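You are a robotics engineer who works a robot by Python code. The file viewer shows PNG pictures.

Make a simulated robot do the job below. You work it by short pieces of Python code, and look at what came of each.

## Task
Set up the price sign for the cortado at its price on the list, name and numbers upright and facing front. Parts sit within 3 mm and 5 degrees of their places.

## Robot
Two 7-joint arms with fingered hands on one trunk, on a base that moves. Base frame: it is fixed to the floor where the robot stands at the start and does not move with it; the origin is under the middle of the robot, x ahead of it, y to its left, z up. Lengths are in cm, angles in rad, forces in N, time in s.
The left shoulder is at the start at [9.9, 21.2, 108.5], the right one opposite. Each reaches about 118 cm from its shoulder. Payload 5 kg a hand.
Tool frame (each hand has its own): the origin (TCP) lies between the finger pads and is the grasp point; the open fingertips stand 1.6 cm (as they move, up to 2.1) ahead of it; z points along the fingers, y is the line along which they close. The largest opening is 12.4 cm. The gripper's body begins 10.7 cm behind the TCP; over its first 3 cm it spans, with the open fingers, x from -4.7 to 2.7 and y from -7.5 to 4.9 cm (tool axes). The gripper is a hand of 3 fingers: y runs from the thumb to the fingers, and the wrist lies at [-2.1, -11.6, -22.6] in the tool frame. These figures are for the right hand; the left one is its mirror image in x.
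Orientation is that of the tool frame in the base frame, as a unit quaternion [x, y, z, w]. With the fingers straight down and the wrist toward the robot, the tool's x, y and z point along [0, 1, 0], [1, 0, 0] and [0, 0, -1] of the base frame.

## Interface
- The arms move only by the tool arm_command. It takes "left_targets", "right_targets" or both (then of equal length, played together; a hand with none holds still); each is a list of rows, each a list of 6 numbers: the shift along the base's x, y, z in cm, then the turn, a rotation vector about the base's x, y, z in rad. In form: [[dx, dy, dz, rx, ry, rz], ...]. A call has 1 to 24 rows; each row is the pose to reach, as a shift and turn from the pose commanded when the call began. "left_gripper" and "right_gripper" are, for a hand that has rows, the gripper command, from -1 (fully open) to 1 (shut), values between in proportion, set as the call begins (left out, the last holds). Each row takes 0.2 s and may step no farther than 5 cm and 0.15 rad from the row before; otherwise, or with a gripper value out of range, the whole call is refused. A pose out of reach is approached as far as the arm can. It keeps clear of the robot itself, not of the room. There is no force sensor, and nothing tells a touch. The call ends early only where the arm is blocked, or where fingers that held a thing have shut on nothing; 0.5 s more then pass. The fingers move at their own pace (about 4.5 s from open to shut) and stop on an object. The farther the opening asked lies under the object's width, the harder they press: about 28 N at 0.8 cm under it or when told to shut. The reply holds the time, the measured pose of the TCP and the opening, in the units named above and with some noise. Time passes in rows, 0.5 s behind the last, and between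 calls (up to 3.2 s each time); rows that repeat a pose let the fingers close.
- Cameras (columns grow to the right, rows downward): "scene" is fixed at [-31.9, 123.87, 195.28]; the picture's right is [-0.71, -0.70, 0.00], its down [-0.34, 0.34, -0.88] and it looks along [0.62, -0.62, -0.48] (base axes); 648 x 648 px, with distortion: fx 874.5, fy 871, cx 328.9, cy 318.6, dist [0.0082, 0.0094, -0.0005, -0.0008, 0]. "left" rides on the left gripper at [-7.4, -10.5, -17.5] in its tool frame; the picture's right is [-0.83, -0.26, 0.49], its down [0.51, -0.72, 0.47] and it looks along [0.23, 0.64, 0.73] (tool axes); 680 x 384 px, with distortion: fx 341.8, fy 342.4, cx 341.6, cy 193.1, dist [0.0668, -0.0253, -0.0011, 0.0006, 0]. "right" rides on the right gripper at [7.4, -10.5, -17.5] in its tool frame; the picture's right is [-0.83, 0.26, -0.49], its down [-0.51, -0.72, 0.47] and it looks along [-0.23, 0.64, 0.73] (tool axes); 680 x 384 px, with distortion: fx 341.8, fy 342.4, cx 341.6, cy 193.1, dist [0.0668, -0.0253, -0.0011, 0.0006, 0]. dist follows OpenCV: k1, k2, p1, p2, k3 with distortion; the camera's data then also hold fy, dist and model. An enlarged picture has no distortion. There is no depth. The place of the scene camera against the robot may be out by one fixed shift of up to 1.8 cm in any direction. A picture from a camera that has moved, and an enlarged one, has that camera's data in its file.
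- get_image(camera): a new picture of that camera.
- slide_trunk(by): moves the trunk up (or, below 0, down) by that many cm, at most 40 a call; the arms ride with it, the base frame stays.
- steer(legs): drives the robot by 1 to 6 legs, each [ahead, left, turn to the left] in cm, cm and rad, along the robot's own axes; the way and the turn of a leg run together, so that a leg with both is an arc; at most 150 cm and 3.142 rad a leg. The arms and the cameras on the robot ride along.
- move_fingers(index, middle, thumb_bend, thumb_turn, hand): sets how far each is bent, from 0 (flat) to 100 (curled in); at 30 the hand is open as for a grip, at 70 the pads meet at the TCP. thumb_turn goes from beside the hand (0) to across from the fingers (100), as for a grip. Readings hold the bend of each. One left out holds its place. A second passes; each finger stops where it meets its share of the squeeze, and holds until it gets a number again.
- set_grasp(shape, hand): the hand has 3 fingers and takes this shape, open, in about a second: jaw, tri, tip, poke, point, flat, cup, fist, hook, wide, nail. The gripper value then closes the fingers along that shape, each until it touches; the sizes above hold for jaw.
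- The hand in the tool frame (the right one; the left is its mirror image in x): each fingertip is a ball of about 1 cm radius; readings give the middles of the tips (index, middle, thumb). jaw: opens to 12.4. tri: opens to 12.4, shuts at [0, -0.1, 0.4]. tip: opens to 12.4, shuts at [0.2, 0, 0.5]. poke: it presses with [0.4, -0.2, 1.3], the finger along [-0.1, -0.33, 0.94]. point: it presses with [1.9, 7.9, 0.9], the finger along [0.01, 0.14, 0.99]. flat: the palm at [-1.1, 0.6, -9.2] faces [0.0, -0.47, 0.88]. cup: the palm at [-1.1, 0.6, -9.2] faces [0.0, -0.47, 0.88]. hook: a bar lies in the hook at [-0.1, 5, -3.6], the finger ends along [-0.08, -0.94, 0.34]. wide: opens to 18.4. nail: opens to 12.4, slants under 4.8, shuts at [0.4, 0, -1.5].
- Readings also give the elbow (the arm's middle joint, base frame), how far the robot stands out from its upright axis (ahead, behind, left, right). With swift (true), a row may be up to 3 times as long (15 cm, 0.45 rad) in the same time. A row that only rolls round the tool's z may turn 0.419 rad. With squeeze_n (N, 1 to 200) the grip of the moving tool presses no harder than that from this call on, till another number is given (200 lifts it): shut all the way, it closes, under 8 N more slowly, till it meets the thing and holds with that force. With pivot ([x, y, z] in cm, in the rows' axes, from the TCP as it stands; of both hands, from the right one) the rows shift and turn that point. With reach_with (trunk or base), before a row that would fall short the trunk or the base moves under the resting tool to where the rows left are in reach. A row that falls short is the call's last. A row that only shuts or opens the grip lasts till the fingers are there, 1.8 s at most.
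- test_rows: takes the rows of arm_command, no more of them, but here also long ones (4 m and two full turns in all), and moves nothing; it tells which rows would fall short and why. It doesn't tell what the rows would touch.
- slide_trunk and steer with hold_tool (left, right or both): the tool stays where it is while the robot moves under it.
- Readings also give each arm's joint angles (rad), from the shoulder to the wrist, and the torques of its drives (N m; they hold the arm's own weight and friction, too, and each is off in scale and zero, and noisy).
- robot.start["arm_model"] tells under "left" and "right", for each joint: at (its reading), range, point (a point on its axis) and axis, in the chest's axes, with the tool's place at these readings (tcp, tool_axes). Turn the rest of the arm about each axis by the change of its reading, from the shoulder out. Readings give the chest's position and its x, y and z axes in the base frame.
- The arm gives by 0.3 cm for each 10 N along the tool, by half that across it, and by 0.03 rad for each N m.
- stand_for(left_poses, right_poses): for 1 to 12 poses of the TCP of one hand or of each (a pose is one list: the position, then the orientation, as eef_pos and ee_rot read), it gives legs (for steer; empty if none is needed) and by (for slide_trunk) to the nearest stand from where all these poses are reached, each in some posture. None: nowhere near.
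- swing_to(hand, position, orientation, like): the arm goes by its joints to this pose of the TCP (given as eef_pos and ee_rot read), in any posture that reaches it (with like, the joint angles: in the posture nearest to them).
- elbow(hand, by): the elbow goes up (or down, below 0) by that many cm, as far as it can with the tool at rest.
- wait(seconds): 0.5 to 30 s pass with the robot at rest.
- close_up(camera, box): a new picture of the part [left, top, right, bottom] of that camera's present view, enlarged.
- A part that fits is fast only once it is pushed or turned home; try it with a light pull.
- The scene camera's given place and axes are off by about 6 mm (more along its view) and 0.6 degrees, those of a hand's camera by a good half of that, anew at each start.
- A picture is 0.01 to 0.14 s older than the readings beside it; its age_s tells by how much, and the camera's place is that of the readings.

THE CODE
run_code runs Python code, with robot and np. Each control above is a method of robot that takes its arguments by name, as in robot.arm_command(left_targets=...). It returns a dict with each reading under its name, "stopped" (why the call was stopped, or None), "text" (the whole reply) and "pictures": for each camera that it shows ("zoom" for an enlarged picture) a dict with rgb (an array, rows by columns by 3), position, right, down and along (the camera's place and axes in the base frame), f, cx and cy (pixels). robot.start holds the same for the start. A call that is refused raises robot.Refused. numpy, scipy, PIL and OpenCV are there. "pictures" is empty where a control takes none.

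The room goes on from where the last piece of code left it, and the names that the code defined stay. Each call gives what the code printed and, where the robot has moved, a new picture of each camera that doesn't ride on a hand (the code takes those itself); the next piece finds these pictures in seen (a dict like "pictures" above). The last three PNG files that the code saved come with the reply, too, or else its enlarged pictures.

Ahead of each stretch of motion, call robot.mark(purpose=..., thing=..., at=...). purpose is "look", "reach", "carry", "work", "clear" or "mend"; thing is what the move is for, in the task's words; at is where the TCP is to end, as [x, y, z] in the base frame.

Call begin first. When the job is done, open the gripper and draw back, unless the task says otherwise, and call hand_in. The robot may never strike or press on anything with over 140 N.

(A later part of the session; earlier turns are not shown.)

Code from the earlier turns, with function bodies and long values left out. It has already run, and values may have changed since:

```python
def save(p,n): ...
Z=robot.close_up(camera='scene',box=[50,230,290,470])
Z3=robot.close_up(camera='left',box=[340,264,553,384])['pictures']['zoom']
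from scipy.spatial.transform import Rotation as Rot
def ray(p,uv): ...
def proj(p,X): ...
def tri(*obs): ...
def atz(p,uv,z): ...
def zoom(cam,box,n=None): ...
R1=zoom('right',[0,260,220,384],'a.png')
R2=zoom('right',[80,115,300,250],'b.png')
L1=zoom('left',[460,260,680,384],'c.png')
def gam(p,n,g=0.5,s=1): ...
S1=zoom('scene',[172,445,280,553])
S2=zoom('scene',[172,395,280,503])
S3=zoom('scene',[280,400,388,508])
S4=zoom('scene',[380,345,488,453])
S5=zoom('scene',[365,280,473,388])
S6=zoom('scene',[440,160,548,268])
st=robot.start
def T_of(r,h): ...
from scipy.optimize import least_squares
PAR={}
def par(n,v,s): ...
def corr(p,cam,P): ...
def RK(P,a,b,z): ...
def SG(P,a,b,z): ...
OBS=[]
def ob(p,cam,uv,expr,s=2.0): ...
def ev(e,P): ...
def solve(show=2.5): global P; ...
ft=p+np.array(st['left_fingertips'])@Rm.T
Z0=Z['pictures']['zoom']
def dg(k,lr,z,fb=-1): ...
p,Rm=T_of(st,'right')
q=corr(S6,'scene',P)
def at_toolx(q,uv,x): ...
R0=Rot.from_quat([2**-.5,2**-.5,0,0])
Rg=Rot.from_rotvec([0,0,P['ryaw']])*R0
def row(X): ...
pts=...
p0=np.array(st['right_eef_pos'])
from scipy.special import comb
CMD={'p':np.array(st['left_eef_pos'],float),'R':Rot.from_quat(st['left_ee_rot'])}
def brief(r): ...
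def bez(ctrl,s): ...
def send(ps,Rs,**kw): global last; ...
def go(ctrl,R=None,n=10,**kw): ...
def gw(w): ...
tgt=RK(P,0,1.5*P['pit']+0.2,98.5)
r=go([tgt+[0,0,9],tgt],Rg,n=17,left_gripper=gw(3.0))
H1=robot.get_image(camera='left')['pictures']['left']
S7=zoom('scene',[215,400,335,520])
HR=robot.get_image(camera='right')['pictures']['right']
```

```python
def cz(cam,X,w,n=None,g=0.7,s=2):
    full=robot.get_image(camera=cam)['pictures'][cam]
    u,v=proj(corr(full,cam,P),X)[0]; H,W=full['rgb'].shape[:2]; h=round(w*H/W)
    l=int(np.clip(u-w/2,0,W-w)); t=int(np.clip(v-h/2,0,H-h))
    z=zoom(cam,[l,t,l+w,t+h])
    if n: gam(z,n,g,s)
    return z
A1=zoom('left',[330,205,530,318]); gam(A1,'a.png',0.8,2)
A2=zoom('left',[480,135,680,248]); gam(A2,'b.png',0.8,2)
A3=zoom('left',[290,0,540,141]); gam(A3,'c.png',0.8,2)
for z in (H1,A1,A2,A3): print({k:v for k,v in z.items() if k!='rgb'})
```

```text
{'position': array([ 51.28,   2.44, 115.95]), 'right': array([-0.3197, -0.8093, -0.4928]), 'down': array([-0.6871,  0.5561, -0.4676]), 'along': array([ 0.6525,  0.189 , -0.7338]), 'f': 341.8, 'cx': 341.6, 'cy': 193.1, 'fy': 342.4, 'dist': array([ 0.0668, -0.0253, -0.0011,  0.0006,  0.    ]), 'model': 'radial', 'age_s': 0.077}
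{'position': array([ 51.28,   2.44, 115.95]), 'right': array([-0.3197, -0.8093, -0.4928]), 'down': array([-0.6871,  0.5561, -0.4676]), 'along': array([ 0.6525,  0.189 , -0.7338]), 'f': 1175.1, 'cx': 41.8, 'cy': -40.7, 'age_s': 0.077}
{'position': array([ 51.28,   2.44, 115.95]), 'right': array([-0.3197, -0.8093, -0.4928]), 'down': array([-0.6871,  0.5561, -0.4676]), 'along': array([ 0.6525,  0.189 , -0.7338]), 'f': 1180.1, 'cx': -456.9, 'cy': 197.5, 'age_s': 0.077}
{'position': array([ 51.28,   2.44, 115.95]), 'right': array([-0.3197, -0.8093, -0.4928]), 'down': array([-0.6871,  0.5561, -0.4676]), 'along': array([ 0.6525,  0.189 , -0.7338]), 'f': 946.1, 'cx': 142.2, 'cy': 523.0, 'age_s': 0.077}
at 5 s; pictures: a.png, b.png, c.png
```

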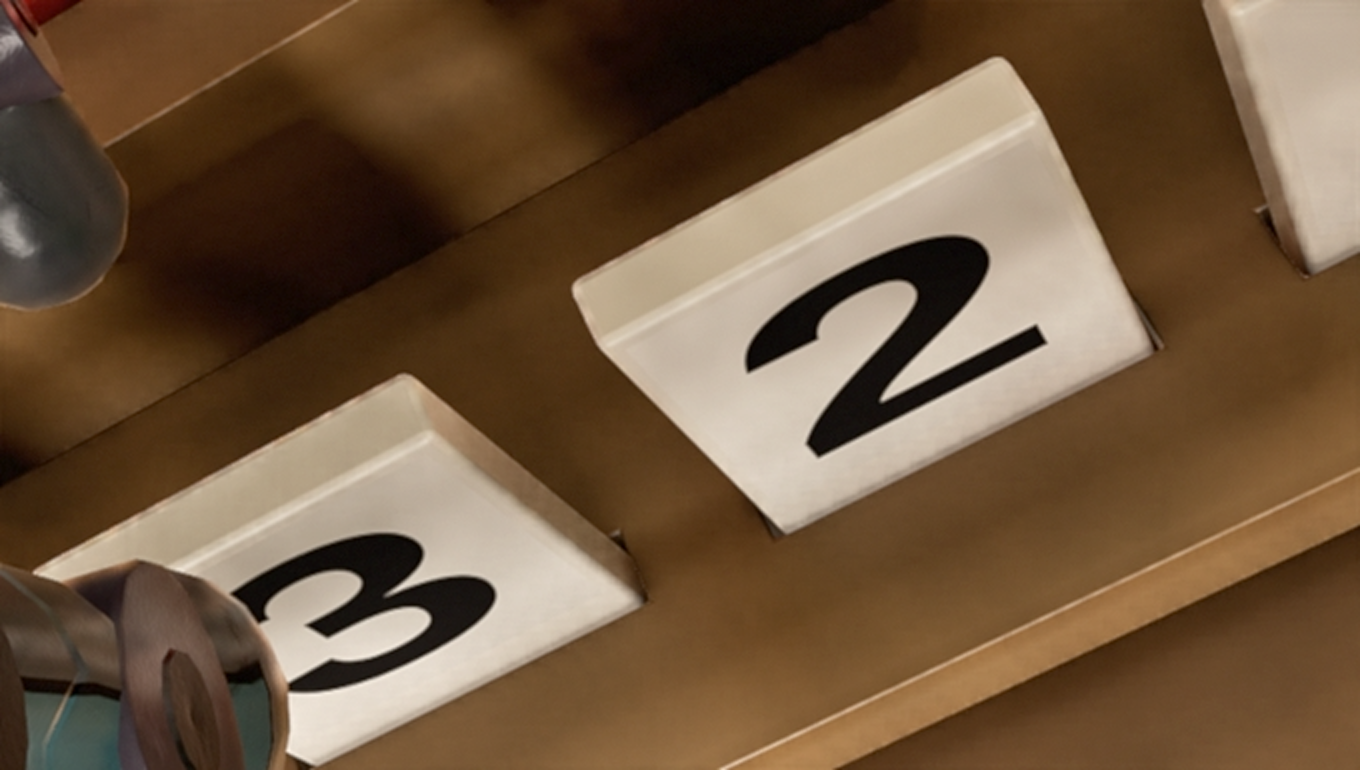

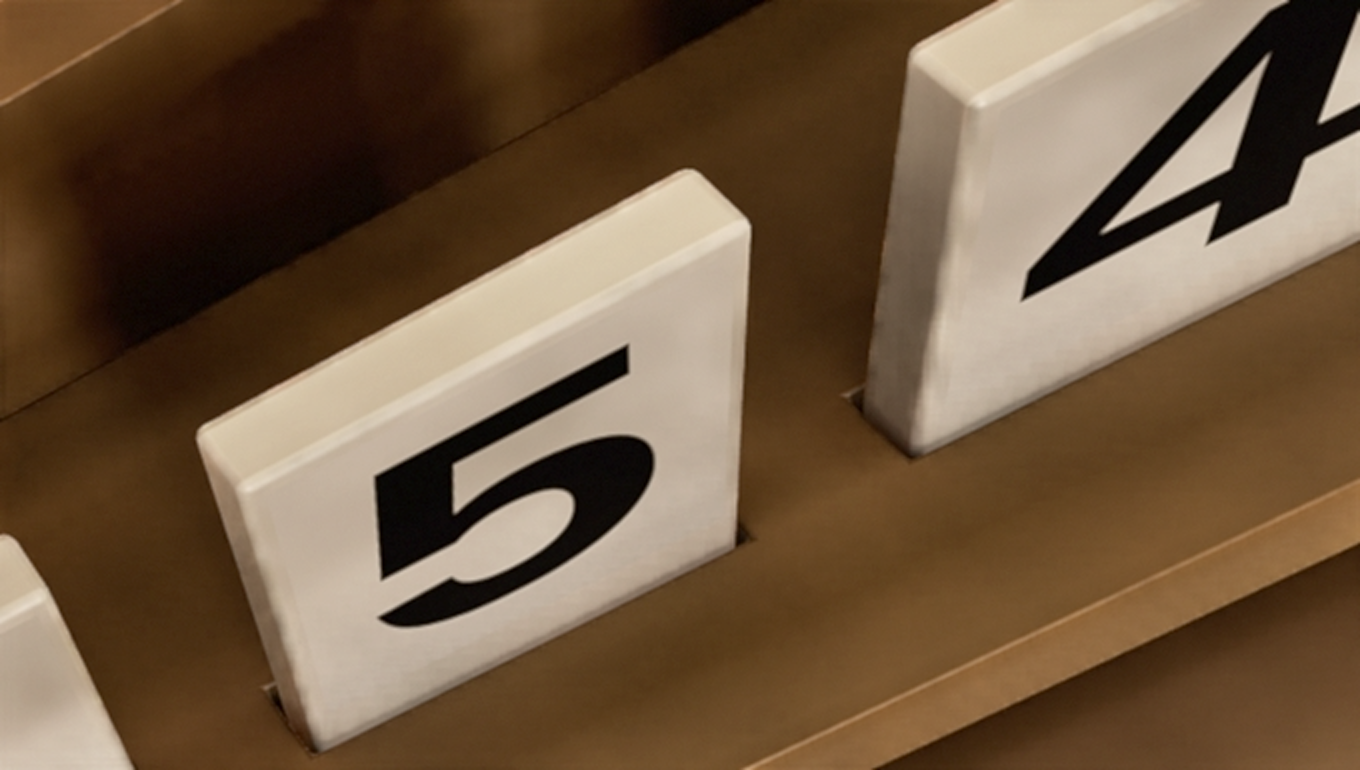

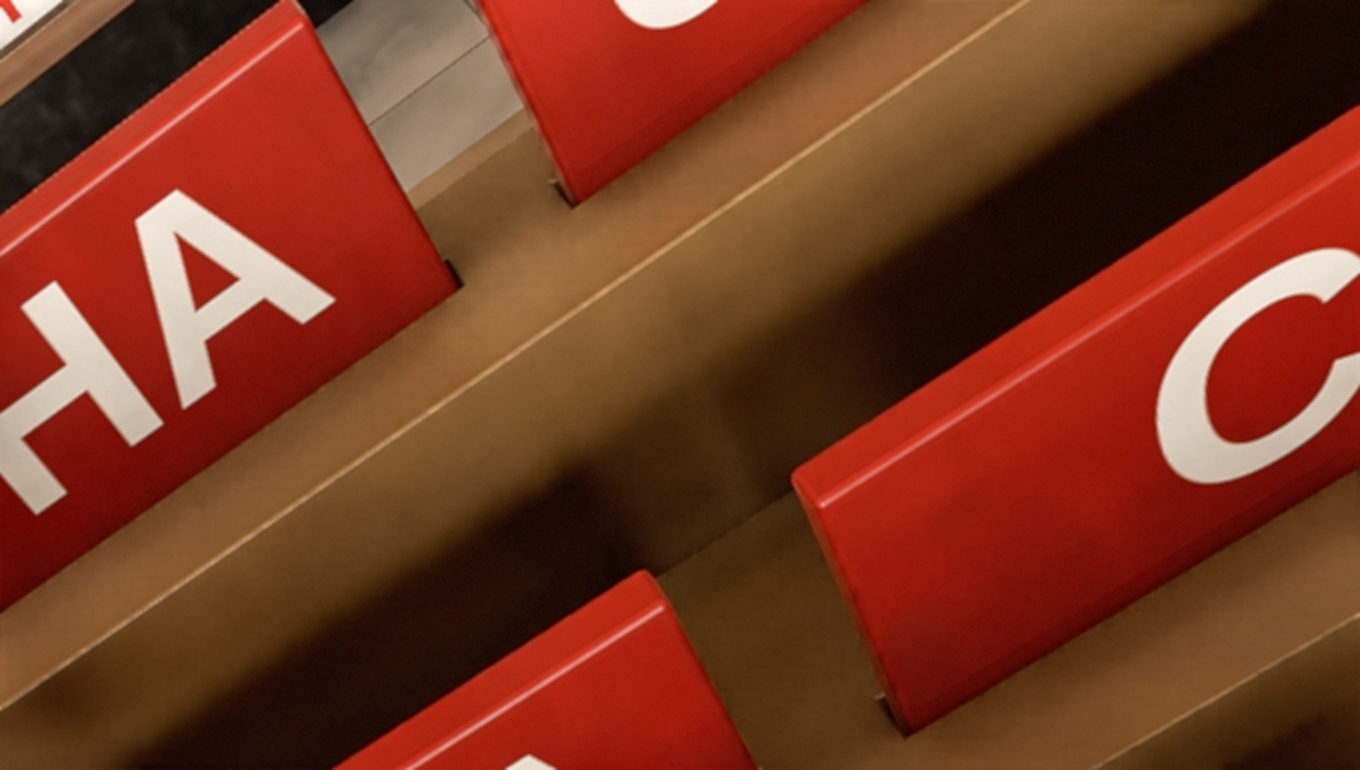

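```python
def ob2(p,cam,uv,e,s=1.5): ob(p,cam,(np.array(uv)-0.5)/2,e,s)
par('rsl',2.4,1);par('rsw',.46,1);par('nsl',9.1,1)
def rs(k,lr,fb): return f'R({fb}*rsw,{k}*pit+{lr}*rsl,z1)'
for uv,e in [((405,370),dg(1.5,-1,'zd',1)),((432,433),dg(1.5,-1,'zd')),((648,601),rs(1.5,-1,-1)),((619,529),rs(1.5,-1,1)),((568,285),dg(.5,1,'zd',1)),((600,346),dg(.5,1,'zd')),((1002,52),dg(.5,-1,'zd',1)),((1041,113),dg(.5,-1,'zd')),
   ((776,540),rs(.5,1,-1)),((1165,347),rs(.5,-1,-1)),((1254,210),rs(-.5,1,1)),((1307,278),rs(-.5,1,-1))]: ob2(A1,'left',uv,e)
for uv,e in [((192,432),dg(-.5,1,'zd',1)),((243,488),dg(-.5,1,'zd')),((691,164),dg(-.5,-1,'zd',1)),((753,221),dg(-.5,-1,'zd')),((262,687),rs(-.5,1,1)),((315,756),rs(-.5,1,-1)),((758,539),rs(-.5,-1,-1)),((908,48),dg(-1.5,1,'zd',1)),((973,105),dg(-1.5,1,'zd')),((842,396),rs(-1.5,1,1)),((912,462),rs(-1.5,1,-1))]: ob2(A2,'left',uv,e)
for uv,e in [((463,286),'R(a3-rsw,nb-nsl,z3)'),((449,258),'R(a3+rsw,nb-nsl,z3)'),((572,209),'R(a3-rsw,-nb+nsl,z3)'),((550,182),'R(a3+rsw,-nb+nsl,z3)'),((905,738),'R(a2-rsw,-nb+nsl,z2)'),((875,697),'R(a2+rsw,-nb+nsl,z2)'),((790,475),'R(a2+th/2,-nb+nw/2,z2+hn)'),((816,505),'R(a2-th/2,-nb+nw/2,z2+hn)'),((647,567),'R(a2+th/2,nb-nw/2,z2+hn)'),((666,598),'R(a2-th/2,nb-nw/2,z2+hn)')]: ob2(A3,'left',uv,e)
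p,Rm=T_of(last,'left'); ft=p+np.array(last['left_fingertips'])@Rm.T
print(proj(corr(A1,'left',P),ft)*2)
ob2(A1,'left',(27,208),ft[0],3)
for uv,e in [((358,30),'S(sw,-sl,zs)'),((375,41),'S(-sw,-sl,zs)'),((466,17),'S(-bt,-bw,zs)')]: ob(S7,'scene',uv,e)
solve(1.5)
print(RK(P,0,1.5*P['pit'],P['zd']))
```

```text
[[  24.93245245  192.76574725]
 [-463.65895933  288.00845394]
 [ 143.14794554  669.81745628]]
scenep0=0.229±0.398, scener0=0.004±0.002, scenep1=0.007±0.362, scener1=0.002±0.002, scenep2=-0.658±0.299, scener2=0.002±0.001, leftp0=-0.002±0.067, leftr0=-0.002±0.002, leftp1=-0.113±0.070, leftr1=0.002±0.002, leftp2=0.131±0.087, leftr2=0.001±0.001, rightp0=-0.025±0.137, rightr0=0.008±0.003, rightp1=-0.140±0.162, rightr1=0.003±0.003, rightp2=0.089±0.128, rightr2=0.005±0.002, rx=61.652±0.073, ry=-0.580±0.055, zt=86.992±0.107, z1=88.670±0.088, z2=94.422±0.085, z3=99.424±0.081, zd=95.019±0.084, hn=4.605±0.032, dw=4.584±0.014, th=0.731±0.013, pit=6.422±0.009, nw=18.033±0.034, nb=10.034±0.018, a2=7.498±0.028, a3=15.027±0.045, s1=-2.517±0.065, s2=5.004±0.031, s3=12.568±0.076, rw=20.518±0.035, sx=71.242±0.096, sy=40.941±0.072, zb=89.136±0.111, zr=91.345±0.111, zs=101.947±0.097, bw=12.496±0.036, bt=1.375±0.025, sl=9.074±0.036, sw=0.456±0.022, ra=-6.729±0.048, rt=1.394±0.031, rl=12.492±0.034, d1=4.832±0.043, dl=2.377±0.033, d3=-9.008±0.071, pw=13.465±0.072, pf=-9.824±0.086, pb=4.000±10.000, ryaw=-0.071±0.001, syaw=-0.072±0.002, rsl=2.401±0.012, rsw=0.469±0.010, nsl=9.131±0.026
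  res scene [ 39. 394.] R(-1*th/2,1.5*pit+1*dw/2,zd) [3.2 0. ]
  res left [378.75 269.25] R(-1*rsw,-0.5*pit+-1*rsl,z1) [-2.5  0.4]
rms 0.40136073080766954
[62.33705828  9.02871158 95.01895982]
at 5 s; pictures: none, as the robot has not moved
```

```python
g3=RK(P,0.03,1.5*P['pit']+0.12,93.8)
r=go([g3],n=6)
r=send([g3]*2,[Rg]*2,left_gripper=1,squeeze_n=10)
G3=r
B1=cz('left',RK(P,0,1.5*P['pit'],92),150,'a.png',0.8)
```

```text
stopped None t 6.1 pos [62.34, 9.22, 93.52] rotvec [ 0.0042  0.0042 -0.0679] w 3.03
  cmd [62.38  9.15 93.8 ] [ 0.      0.     -0.0706] tips [[-0.18, 2.5, 0.44], [1.29, -0.41, -5.6], [-0.01, -2.53, 0.22]] bend [60.0, 93.0, 61.0, 100.0]
  q [2.004, 0.82, -1.145, 2.339, 1.023, -1.728, 1.285] tau [31.26, 2.74, 15.28, -1.57, -1.23, 0.38, 0.34] elbow [44.54, 53.99, 102.96] chest [8.34, -0.03, 109.77]
stopped None t 8.3 pos [62.2, 9.2, 93.7] rotvec [ 0.0028  0.0028 -0.0665] w 0.52
  cmd [62.38  9.15 93.8 ] [ 0.      0.     -0.0706] tips [[-0.34, 1.04, 0.53], [1.34, -0.5, -6.54], [-0.02, -1.22, 0.26]] bend [68.0, 98.0, 69.0, 100.0]
  q [2.005, 0.82, -1.145, 2.339, 1.023, -1.73, 1.286] tau [32.13, 2.54, 13.52, -1.32, -1.17, 0.41, 0.08] elbow [44.4, 53.96, 103.22] chest [8.33, -0.03, 109.77]
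at 8 s; pictures: scene, a.png
```

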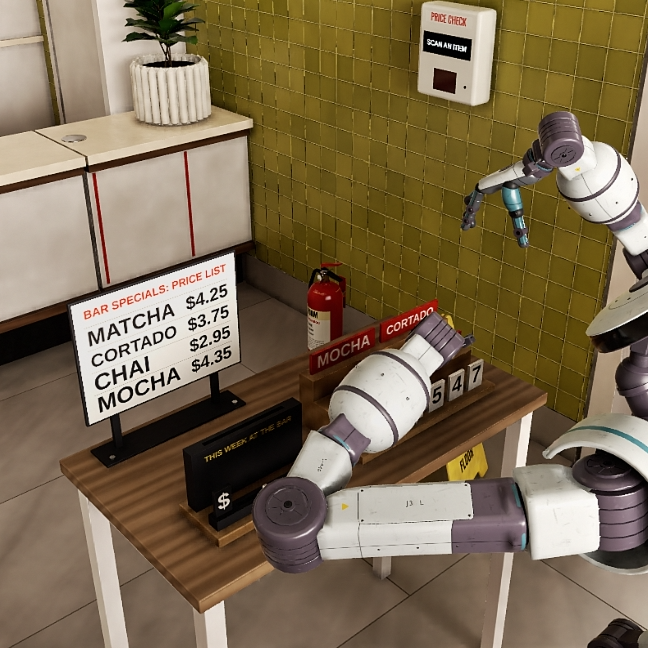

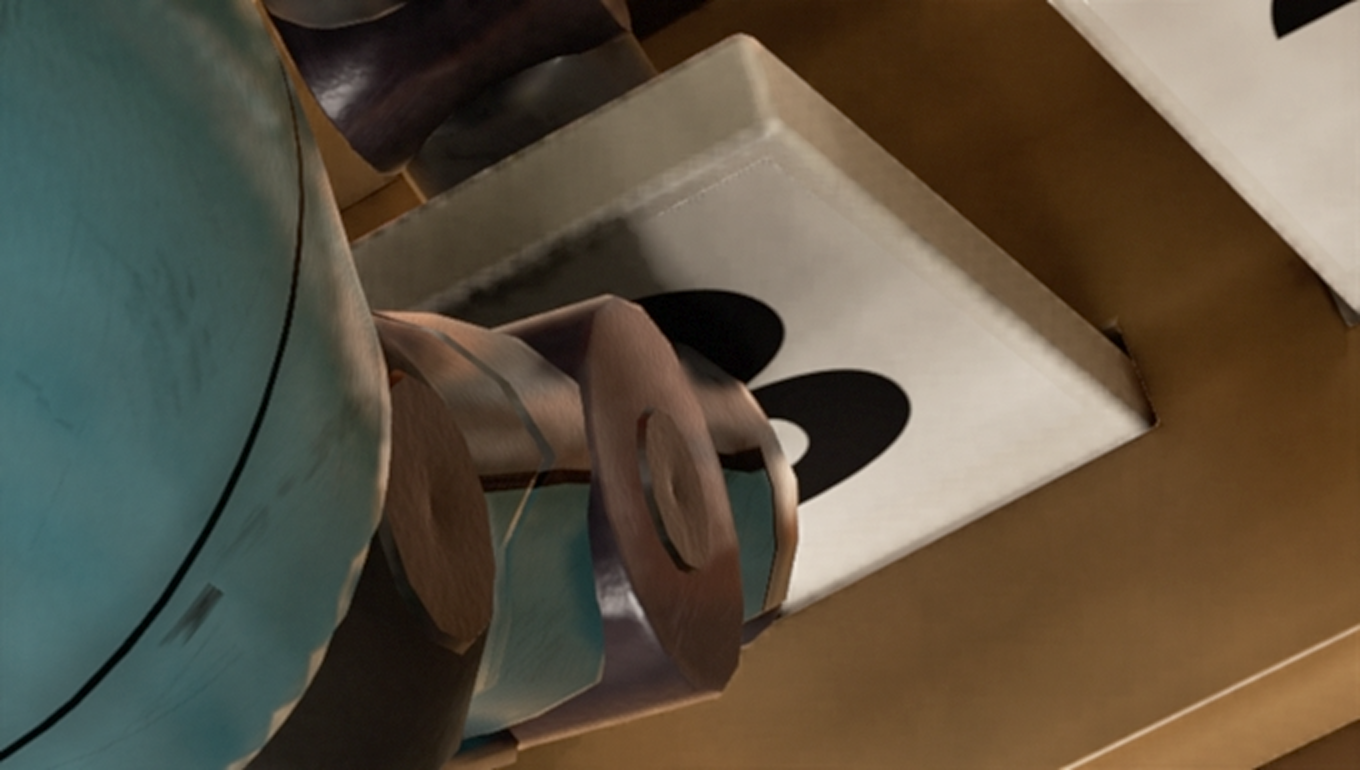

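```python
B1b=zoom('left',[430,150,680,291]); 
robot.mark(purpose='carry',thing='number 3',at=[float(v) for v in SG(P,P['ra'],P['d1']+.15,96.5)])
r=go([g3+[0,0,9.5]],n=10)
B2=zoom('left',[290,220,440,305]); gam(B2,'a.png',0.8,2)
H2=robot.get_image(camera='left')['pictures']['left']; gam(H2,'b.png',0.7,2)
gam(B1b,'c.png',0.8,2)
```

```text
stopped None t 10.8 pos [62.49, 9.08, 103.14] rotvec [ 0.0014  0.0014 -0.0665] w 0.49
  cmd [ 62.38   9.15 103.3 ] [ 0.      0.     -0.0706] tips [[-0.34, 1.04, 0.53], [1.27, -0.33, -7.13], [-0.03, -1.05, 0.34]] bend [68.0, 100.0, 69.0, 100.0]
  q [2.211, 0.798, -1.129, 2.269, 1.22, -1.77, 1.276] tau [31.48, 0.37, 14.5, -3.7, -1.13, 0.56, 0.15] elbow [45.52, 53.04, 110.33] chest [8.37, -0.06, 109.68]
at 11 s; pictures: scene, a.png, b.png, c.png
```

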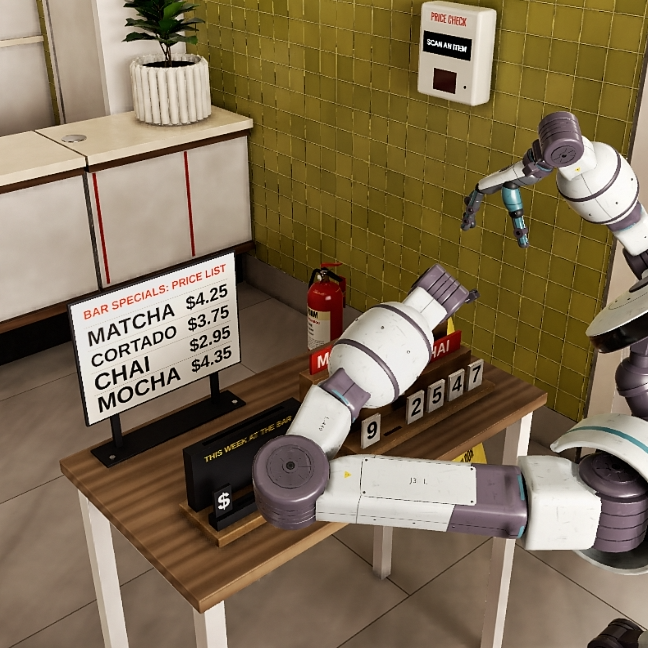

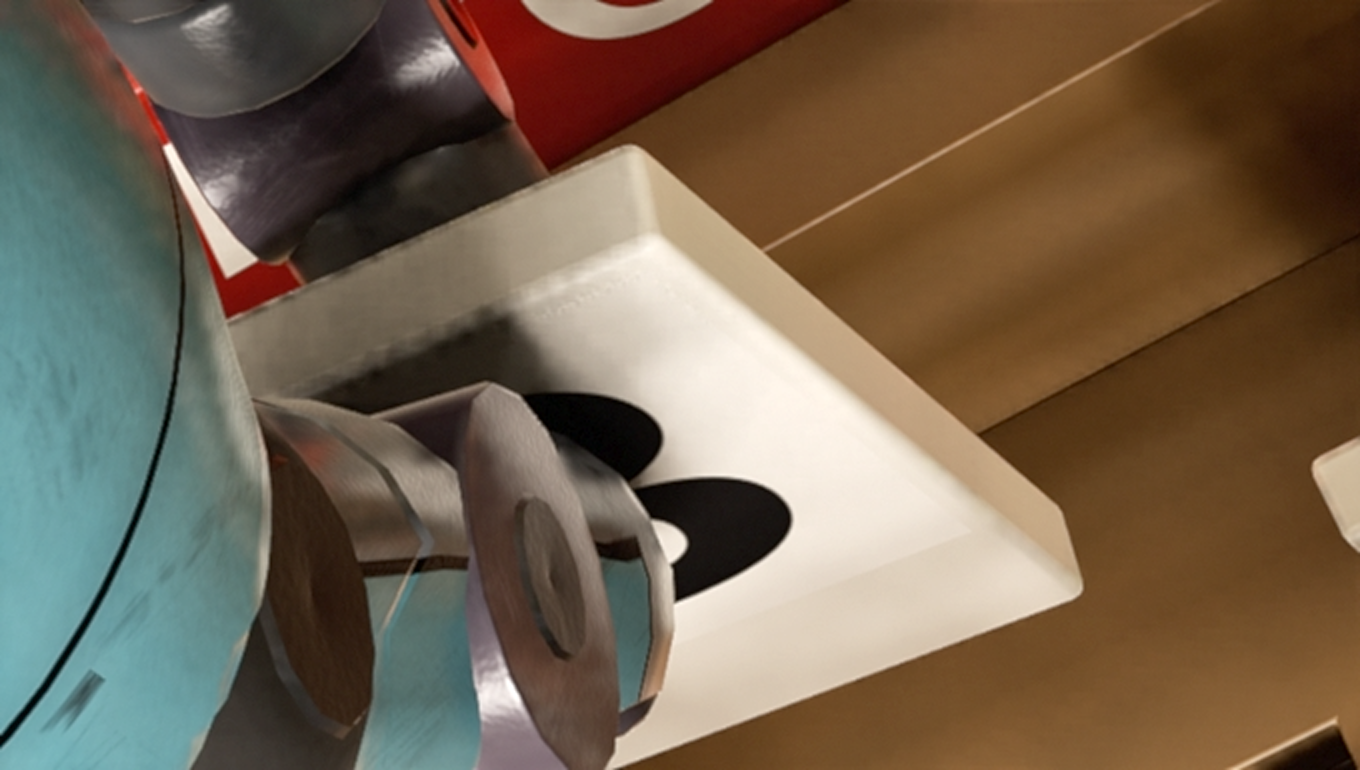

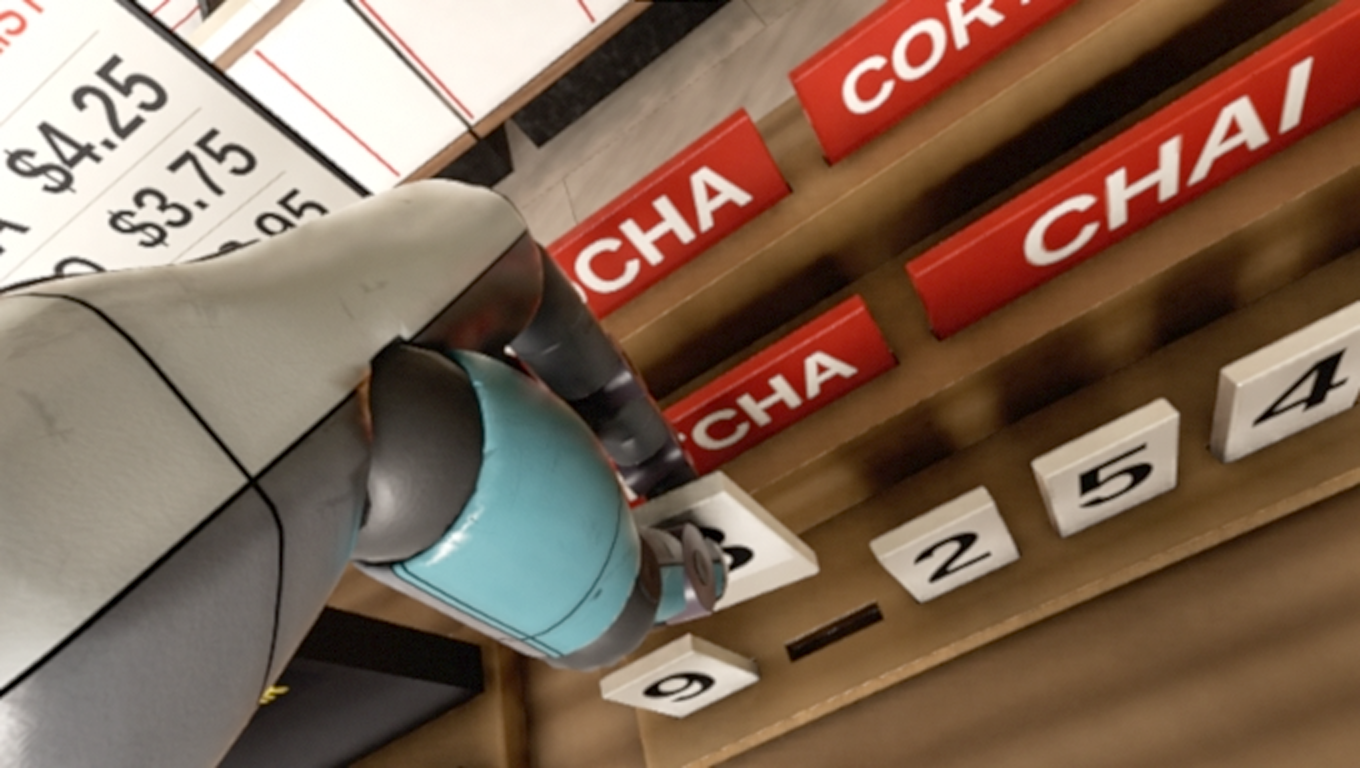

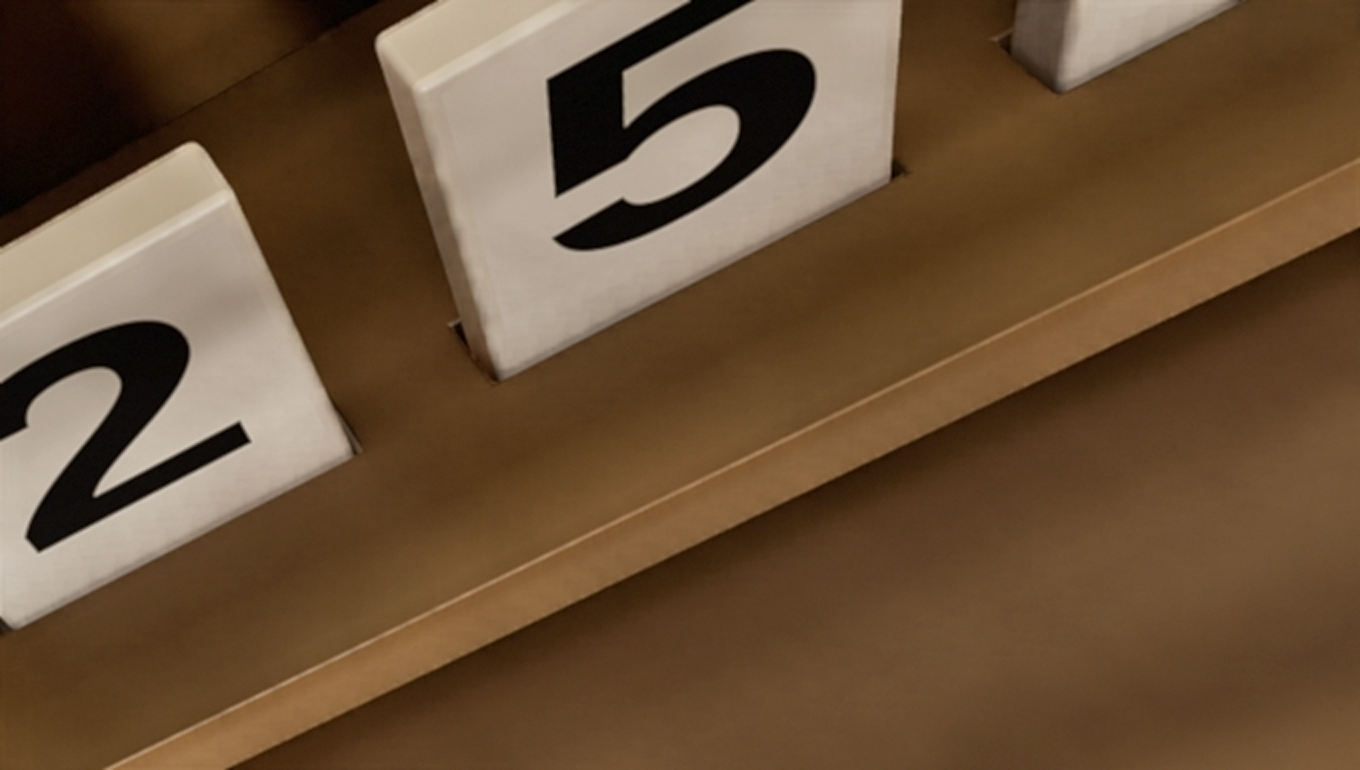

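```python
from scipy.ndimage import map_coordinates, gaussian_filter
from scipy.spatial import ConvexHull
def edge(p,a,b,w=4,n=14,s=2,g=0.6):
    """edge points along the segment a-b (given in the picture shown at scale s)"""
    a=(np.array(a,float)+.5)/s-.5;b=(np.array(b,float)+.5)/s-.5
    im=gaussian_filter((p['rgb']/255.)**g,(0.6,0.6,0)); t=(b-a)/np.linalg.norm(b-a); nn=np.array([-t[1],t[0]]); out=[]
    ds=np.arange(-w,w+.01,.1); hw=min(4,np.linalg.norm(b-a)/n)
    for f in np.linspace(0,1,n):
        c=a+(b-a)*f; pr=0
        for k in np.linspace(-hw,hw,7):
            X=c+k*t+ds[:,None]*nn
            pr=pr+np.stack([map_coordinates(im[...,ch],[X[:,1],X[:,0]],order=1,mode='nearest') for ch in range(3)],1)
        gr=np.linalg.norm(gaussian_filter(np.gradient(pr,axis=0),(5,0)),axis=1)
        out.append(c+ds[gr.argmax()]*nn)
    out=np.array(out); u=(out-a)@t; v=(out-a)@nn; keep=np.ones(n,bool)
    for _ in range(3):
        co=np.polyfit(u[keep],v[keep],1); e=np.abs(v-np.polyval(co,u)); keep=e<max(.35,2*np.median(e))
    return out[keep]
_sp=np.array([[np.sin(a)*np.cos(b),np.sin(a)*np.sin(b),np.cos(a)] for a in np.linspace(0,np.pi/2,5) for b in np.linspace(0,np.pi/2,5)])
def boxpts(t,w,h,r=0.1):
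    # frame: a (back), b (left), z up; origin at middle of top face
    out=[]
    for i in(-1,1):
        for j in(-1,1):
            for k in(-1,1):
                s=np.array([i,j,k]); out.append(s*(np.array([t,w,h])/2-r)+s*_sp*r-[0,0,h/2])
    return np.vstack(out)
def sd(q,X,pts):
    eq=ConvexHull(proj(q,X)).equations
    return (pts@eq[:,:2].T+eq[:,2]).max(1)
# static tile 5 for size
e5=np.vstack([edge(A2,(215,420),(675,174)),edge(A2,(750,245),(736,530)),edge(A2,(201,455),(270,670)),edge(A2,(705,178),(742,213),n=5)])
q=corr(A2,'left',P)
def f(x):
    X=Rot.from_rotvec([0,0,P['ryaw']]).apply(boxpts(x[3],x[4],7.6))+x[:3]
    return np.r_[sd(q,X,e5)/.3,(x[:3]-RK(P,0,-.5*P['pit'],P['zd']))/.05]
s=least_squares(f,np.r_[RK(P,0,-.5*P['pit'],P['zd']),.8,4.6]); print(s.x.round(3),RK(P,0,-.5*P['pit'],P['zd']).round(3),np.std(s.fun))
def fit_tile(obs,top0,dims,sp=(.15,.15,.05),sr=(.1,.1,.2),sh=1e-3,rv0=None,show=True):
    rv0=np.array([0,0,P['ryaw']]) if rv0 is None else rv0
    qs=[(corr(p,c,P),e) for p,c,e in obs]
    def f(x):
        X=Rot.from_rotvec(x[3:6]).apply(boxpts(dims[0],dims[1],x[6]))+x[:3]
        return np.r_[np.concatenate([sd(q,X,e) for q,e in qs])/.6,(x[:3]-top0)/sp,(x[3:6]-rv0)/sr,(x[6]-dims[2])/sh]
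    s=least_squares(f,np.r_[top0,rv0,dims[2]],x_scale=[1,1,1,.1,.1,.1,1],diff_step=None)
    C=np.linalg.inv(s.jac.T@s.jac)
    if show: print('top',s.x[:3].round(3),'rv',s.x[3:6].round(4),'h',s.x[6].round(3),'sd',np.sqrt(np.diag(C)).round(3),'rms px',(.6*np.std(s.fun[:-7])).round(2))
    return s.x[:3],Rot.from_rotvec(s.x[3:6]),s.x[6]
eB1=np.vstack([edge(B1,(365,240),(720,42)),edge(B1,(765,48),(1095,332))])
t1,Rt1,_=fit_tile([(B1,'left',eB1)],RK(P,0,1.5*P['pit'],P['zd']),(.8,4.6,7.6),sp=(.2,.1,.02),sr=(.01,.04,.03))
eB2=np.vstack([edge(B2,(240,317),(610,149)),edge(B2,(655,158),(1050,495)),edge(B2,(1065,520),(1079,575),n=5),edge(B2,(1065,601),(630,763))])
def camT(p,cam='left'):
    q=corr(p,cam,P); return q['position'],Rot.from_matrix(np.array([q['right'],q['down'],q['along']]).T)
def carry(X,pa,pb):
    a,Ra=camT(pa);b,Rb=camT(pb); return b+(Rb*Ra.inv()).apply(X-a)
print('expected top',carry(t1,B1,B2))
t2,Rt2,h=fit_tile([(B2,'left',eB2)],carry(t1,B1,B2),(.8,4.6,7.6),sh=1)
C1=cz('left',RK(P,0,1.5*P['pit'],P['z1']),114,'a.png',0.5)
```

```text
[61.426 -3.78  95.019  0.81   4.617] [61.424 -3.782 95.019] 0.3986311942232075
top [62.485  9.057 95.02 ] rv [ 0.0027  0.0064 -0.0908] h 7.6 sd [0.015 0.007 0.02  0.008 0.02  0.007 0.001] rms px 0.1
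expected top [ 62.53645476   8.96448923 104.544954  ]
top [ 62.573   8.978 104.558] rv [-0.0005  0.0247 -0.1859] h 7.558 sd [0.033 0.013 0.048 0.009 0.017 0.005 0.269] rms px 0.15
at 11 s; pictures: a.png
```

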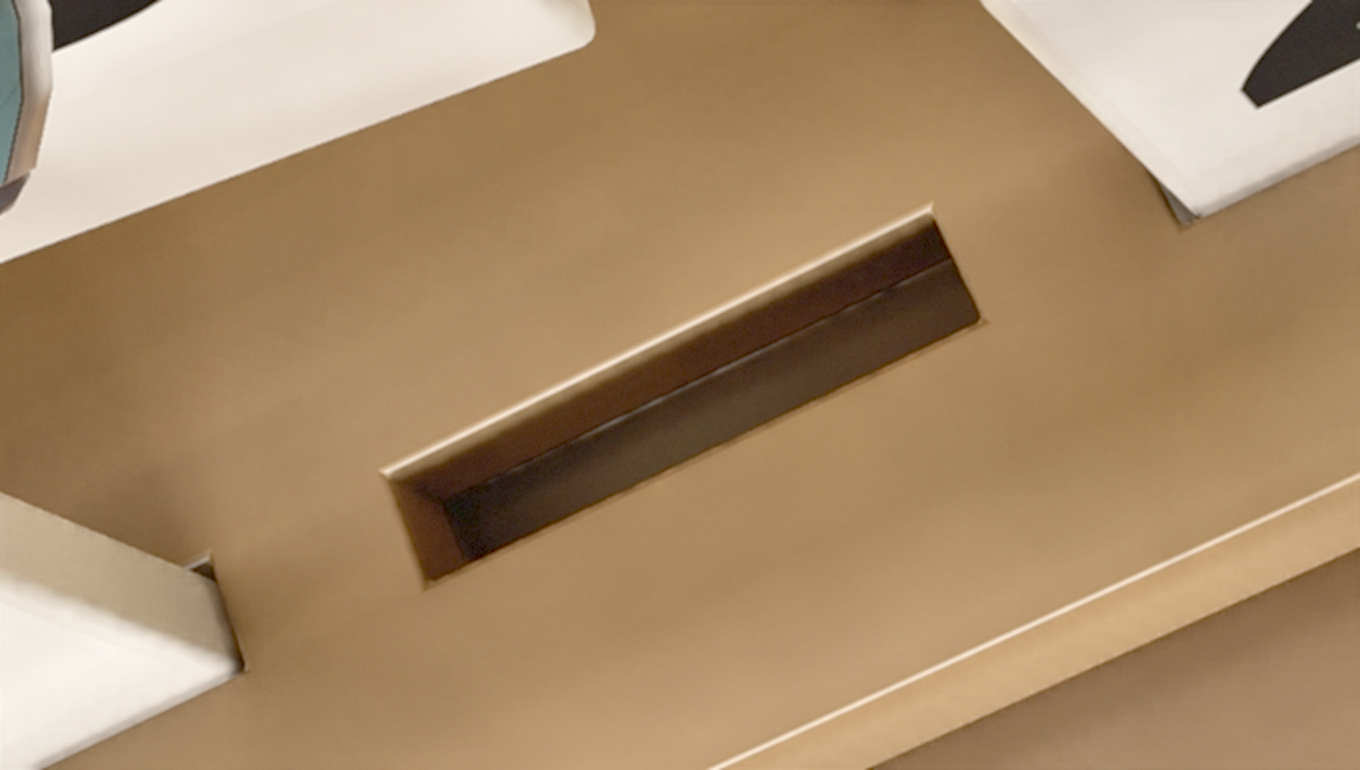

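```python
par('dep',1.1,1)
for uv,e in [((384,472),rs(1.5,1,1)),((932,207),rs(1.5,-1,1)),((984,321),rs(1.5,-1,-1)),((427,586),rs(1.5,1,-1)),((445,502),'R(rsw-.02,1.5*pit+rsl-.02,z1-dep)'),((210,555),rs(2.5,-1,1)),((1186,224),rs(.5,1,-1))]: ob2(C1,'left',uv,e,2)
for uv,e in [((372,38),dg(-.5,1,'zd',1)),((416,89),dg(-.5,1,'zd')),((196,138),dg(.5,-1,'zd',1)),((231,188),dg(.5,-1,'zd')),((448,324),rs(-.5,1,1)),((497,384),rs(-.5,1,-1)),((909,173),rs(-.5,-1,-1)),((993,40),rs(-1.5,1,1)),((360,452),rs(.5,-1,-1))]: ob2(B1b,'left',uv,e)
solve(1.5)
q=corr(C1,'left',P)
cs=[atz(q,(np.array(uv)-.5)/2,P['z1']) for uv in [(384,472),(932,207),(984,321),(427,586)]]
print(cs,np.linalg.norm(cs[0]-cs[1]),np.linalg.norm(cs[0]-cs[3]))
for d in (.8,1,1.2,1.4): print(d,proj(q,cs[0]+[-.02,-.02,-d])*2+.5)
```

```text
scenep0=-0.358±0.374, scener0=0.005±0.002, scenep1=0.070±0.357, scener1=0.005±0.002, scenep2=-0.125±0.281, scener2=0.002±0.001, leftp0=-0.065±0.058, leftr0=0.001±0.001, leftp1=-0.035±0.057, leftr1=0.004±0.001, leftp2=0.148±0.085, leftr2=-0.000±0.001, rightp0=-0.063±0.137, rightr0=0.007±0.003, rightp1=-0.108±0.162, rightr1=0.003±0.003, rightp2=0.067±0.128, rightr2=0.007±0.002, rx=61.648±0.072, ry=-0.557±0.053, zt=87.119±0.104, z1=88.817±0.083, z2=94.506±0.083, z3=99.499±0.079, zd=95.100±0.082, hn=4.583±0.031, dw=4.580±0.013, th=0.728±0.013, pit=6.415±0.009, nw=18.008±0.032, nb=10.021±0.017, a2=7.479±0.027, a3=14.994±0.045, s1=-2.521±0.065, s2=4.992±0.030, s3=12.526±0.076, rw=20.484±0.033, sx=71.293±0.089, sy=40.871±0.067, zb=89.266±0.108, zr=91.466±0.108, zs=102.026±0.095, bw=12.460±0.035, bt=1.367±0.025, sl=9.048±0.035, sw=0.454±0.021, ra=-6.710±0.047, rt=1.388±0.031, rl=12.459±0.033, d1=4.821±0.043, dl=2.370±0.033, d3=-8.984±0.070, pw=13.430±0.071, pf=-9.792±0.086, pb=4.000±10.000, ryaw=-0.073±0.001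, syaw=-0.074±0.002, rsl=2.396±0.009, rsw=0.466±0.007, nsl=9.119±0.025, dep=1.124±0.084
  res scene [ 39. 394.] R(-1*th/2,1.5*pit+1*dw/2,zd) [3.1 0.4]
  res left [309.25 264.25] R(1*rsw,1.5*pit+-1*rsl,z1) [-2.6  0.6]
  res left [378.75 269.25] R(-1*rsw,-0.5*pit+-1*rsl,z1) [-3.1 -0.2]
  res left [491.75 160.25] R(-1*rsw,1.5*pit+-1*rsl,z1) [3.4 1.1]
  res left [115.25  93.75] R(-1*th/2,0.5*pit+-1*dw/2,zd) [2.4 2.8]
  res left [179.75 225.75] R(-1*rsw,0.5*pit+-1*rsl,z1) [2.8 0.4]
rms 0.5581031686256536
[array([63.01, 11.44, 88.82]), array([62.66,  6.64, 88.82]), array([61.75,  6.72, 88.82]), array([62.1 , 11.5 , 88.82])] 4.812743500333256 0.9119758768739412
0.8 [[425.07846433 493.47087445]]
1 [[434.43308637 498.28702781]]
1.2 [[443.70551669 503.0608654 ]]
1.4 [[452.89683376 507.79294248]]
at 11 s; pictures: none, as the robot has not moved
```

```python
DD=(.8,4.6,7.5)
t1,Rt1,_=fit_tile([(B1,'left',eB1)],RK(P,0,1.5*P['pit'],P['zd']),DD,sp=(.2,.1,.02),sr=(.01,.04,.03))
t2,Rt2,h=fit_tile([(B2,'left',eB2)],carry(t1,B1,B2),DD,sp=(.15,.15,.03))
def tcp_for(r,top,Rt,h,bottom_goal,Rgoal):
    """TCP pose that brings the held tile's bottom middle to bottom_goal with orientation Rgoal"""
    p=np.array(r['left_eef_pos']);R=Rot.from_quat(r['left_ee_rot']); bot=top+Rt.apply([0,0,-h]); D=Rgoal*Rt.inv()
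    return bottom_goal+D.apply(p-bot),D*R
Rs=Rot.from_rotvec([0,0,P['syaw']])
pg,Rh=tcp_for(last,t2,Rt2,7.5,SG(P,P['ra'],P['d1'],P['zr']+2.5),Rs)
print(pg,(Rh*R0.inv()).as_rotvec())
r=go([CMD['p']+[0,12,1],pg+[-1.5,-1,4],pg],Rh,n=16)
H3=robot.get_image(camera='left')['pictures']['left']; gam(H3,'a.png',0.5,2)
B3=zoom('left',[290,225,470,327]); gam(B3,'b.png',0.5,2)
```

```text
top [62.442  9.058 95.1  ] rv [ 0.0016  0.0002 -0.0917] h 7.5 sd [0.015 0.007 0.02  0.008 0.02  0.007 0.001] rms px 0.1
top [ 62.539   8.981 104.629] rv [-0.0038  0.023  -0.1886] h 7.5 sd [0.02  0.008 0.03  0.001 0.001 0.002 0.001] rms px 0.14
[64.93040375 46.27254024 99.97636994] [ 0.00505263 -0.02149183  0.0484851 ]
stopped None t 14.3 pos [64.87, 46.34, 99.79] rotvec [ 0.0057 -0.0198  0.0439] w 0.33
  cmd [64.93 46.27 99.98] [ 0.0051 -0.0215  0.0485] tips [[-0.31, 1.23, 0.54], [1.27, -0.33, -7.13], [-0.1, -1.07, 0.34]] bend [67.0, 100.0, 69.0, 100.0]
  q [1.953, 1.513, -0.995, 2.094, 1.332, -1.323, 0.634] tau [19.33, 8.11, 15.91, -0.67, -0.67, 0.95, 0.29] elbow [16.0, 68.63, 109.12] chest [8.31, -0.04, 109.65]
at 14 s; pictures: scene, a.png, b.png
```

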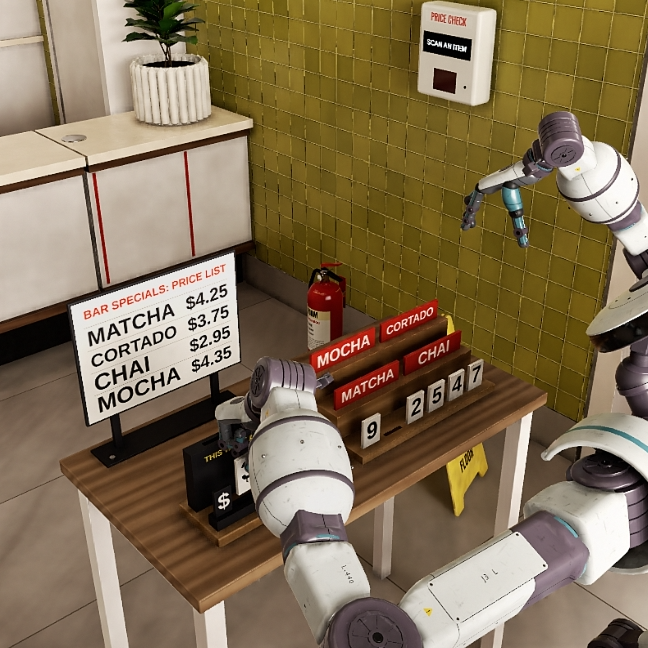

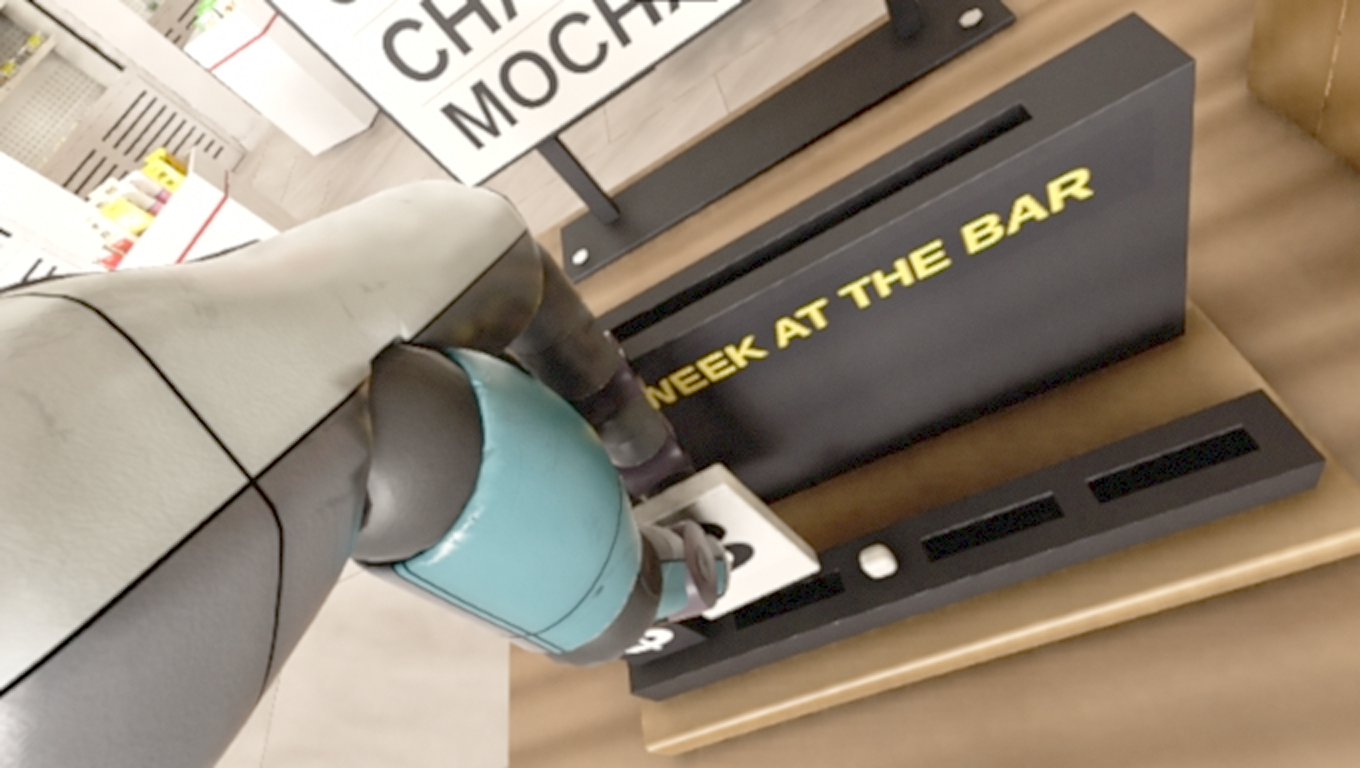

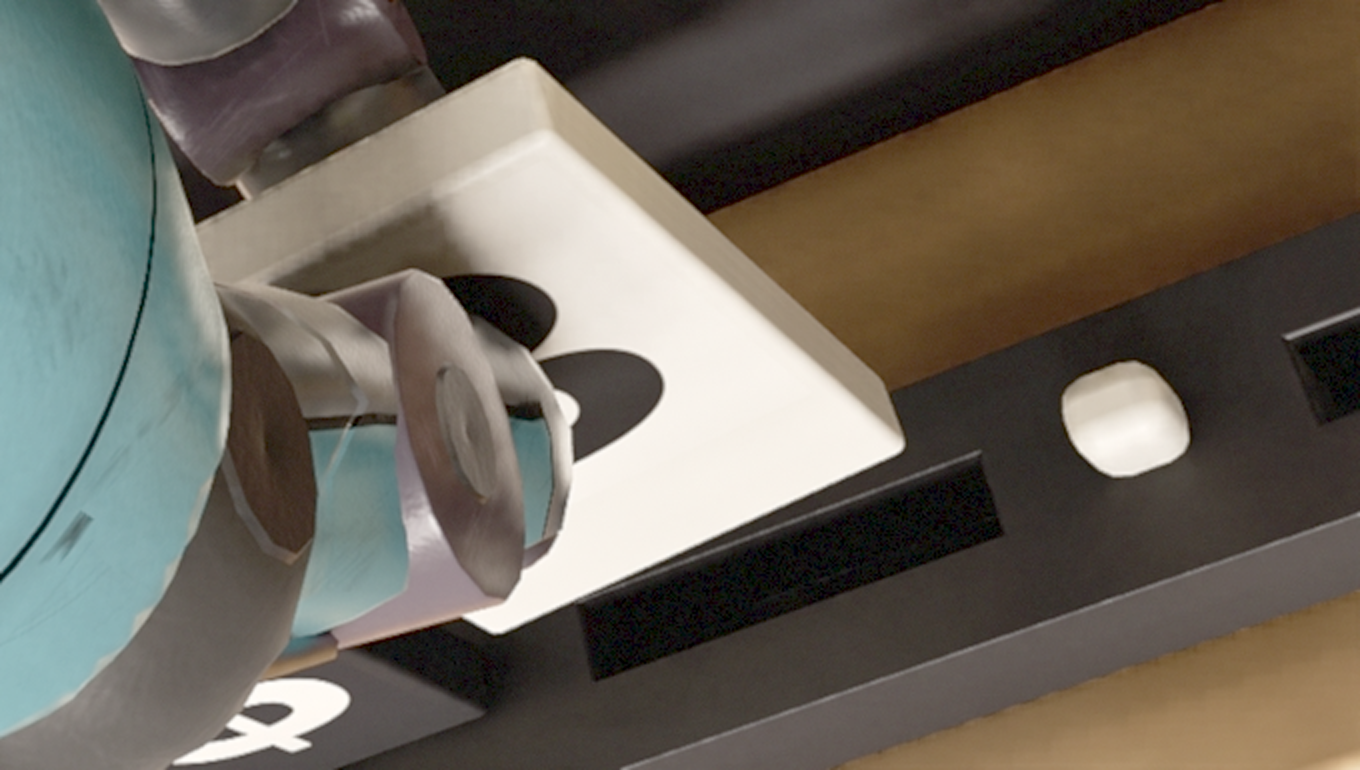

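```python
D1=zoom('left',[450,175,680,305]); gam(D1,'a.png',0.45,2)
D2=zoom('left',[440,0,640,113]); gam(D2,'b.png',0.45,2)
S8=zoom('scene',[185,425,293,533]); gam(S8,'c.png',0.5,2)
print(B3['position'],D1['position'])
```

```text
[ 54.35  38.54 117.14] [ 54.35  38.54 117.14]
at 14 s; pictures: a.png, b.png, c.png
```

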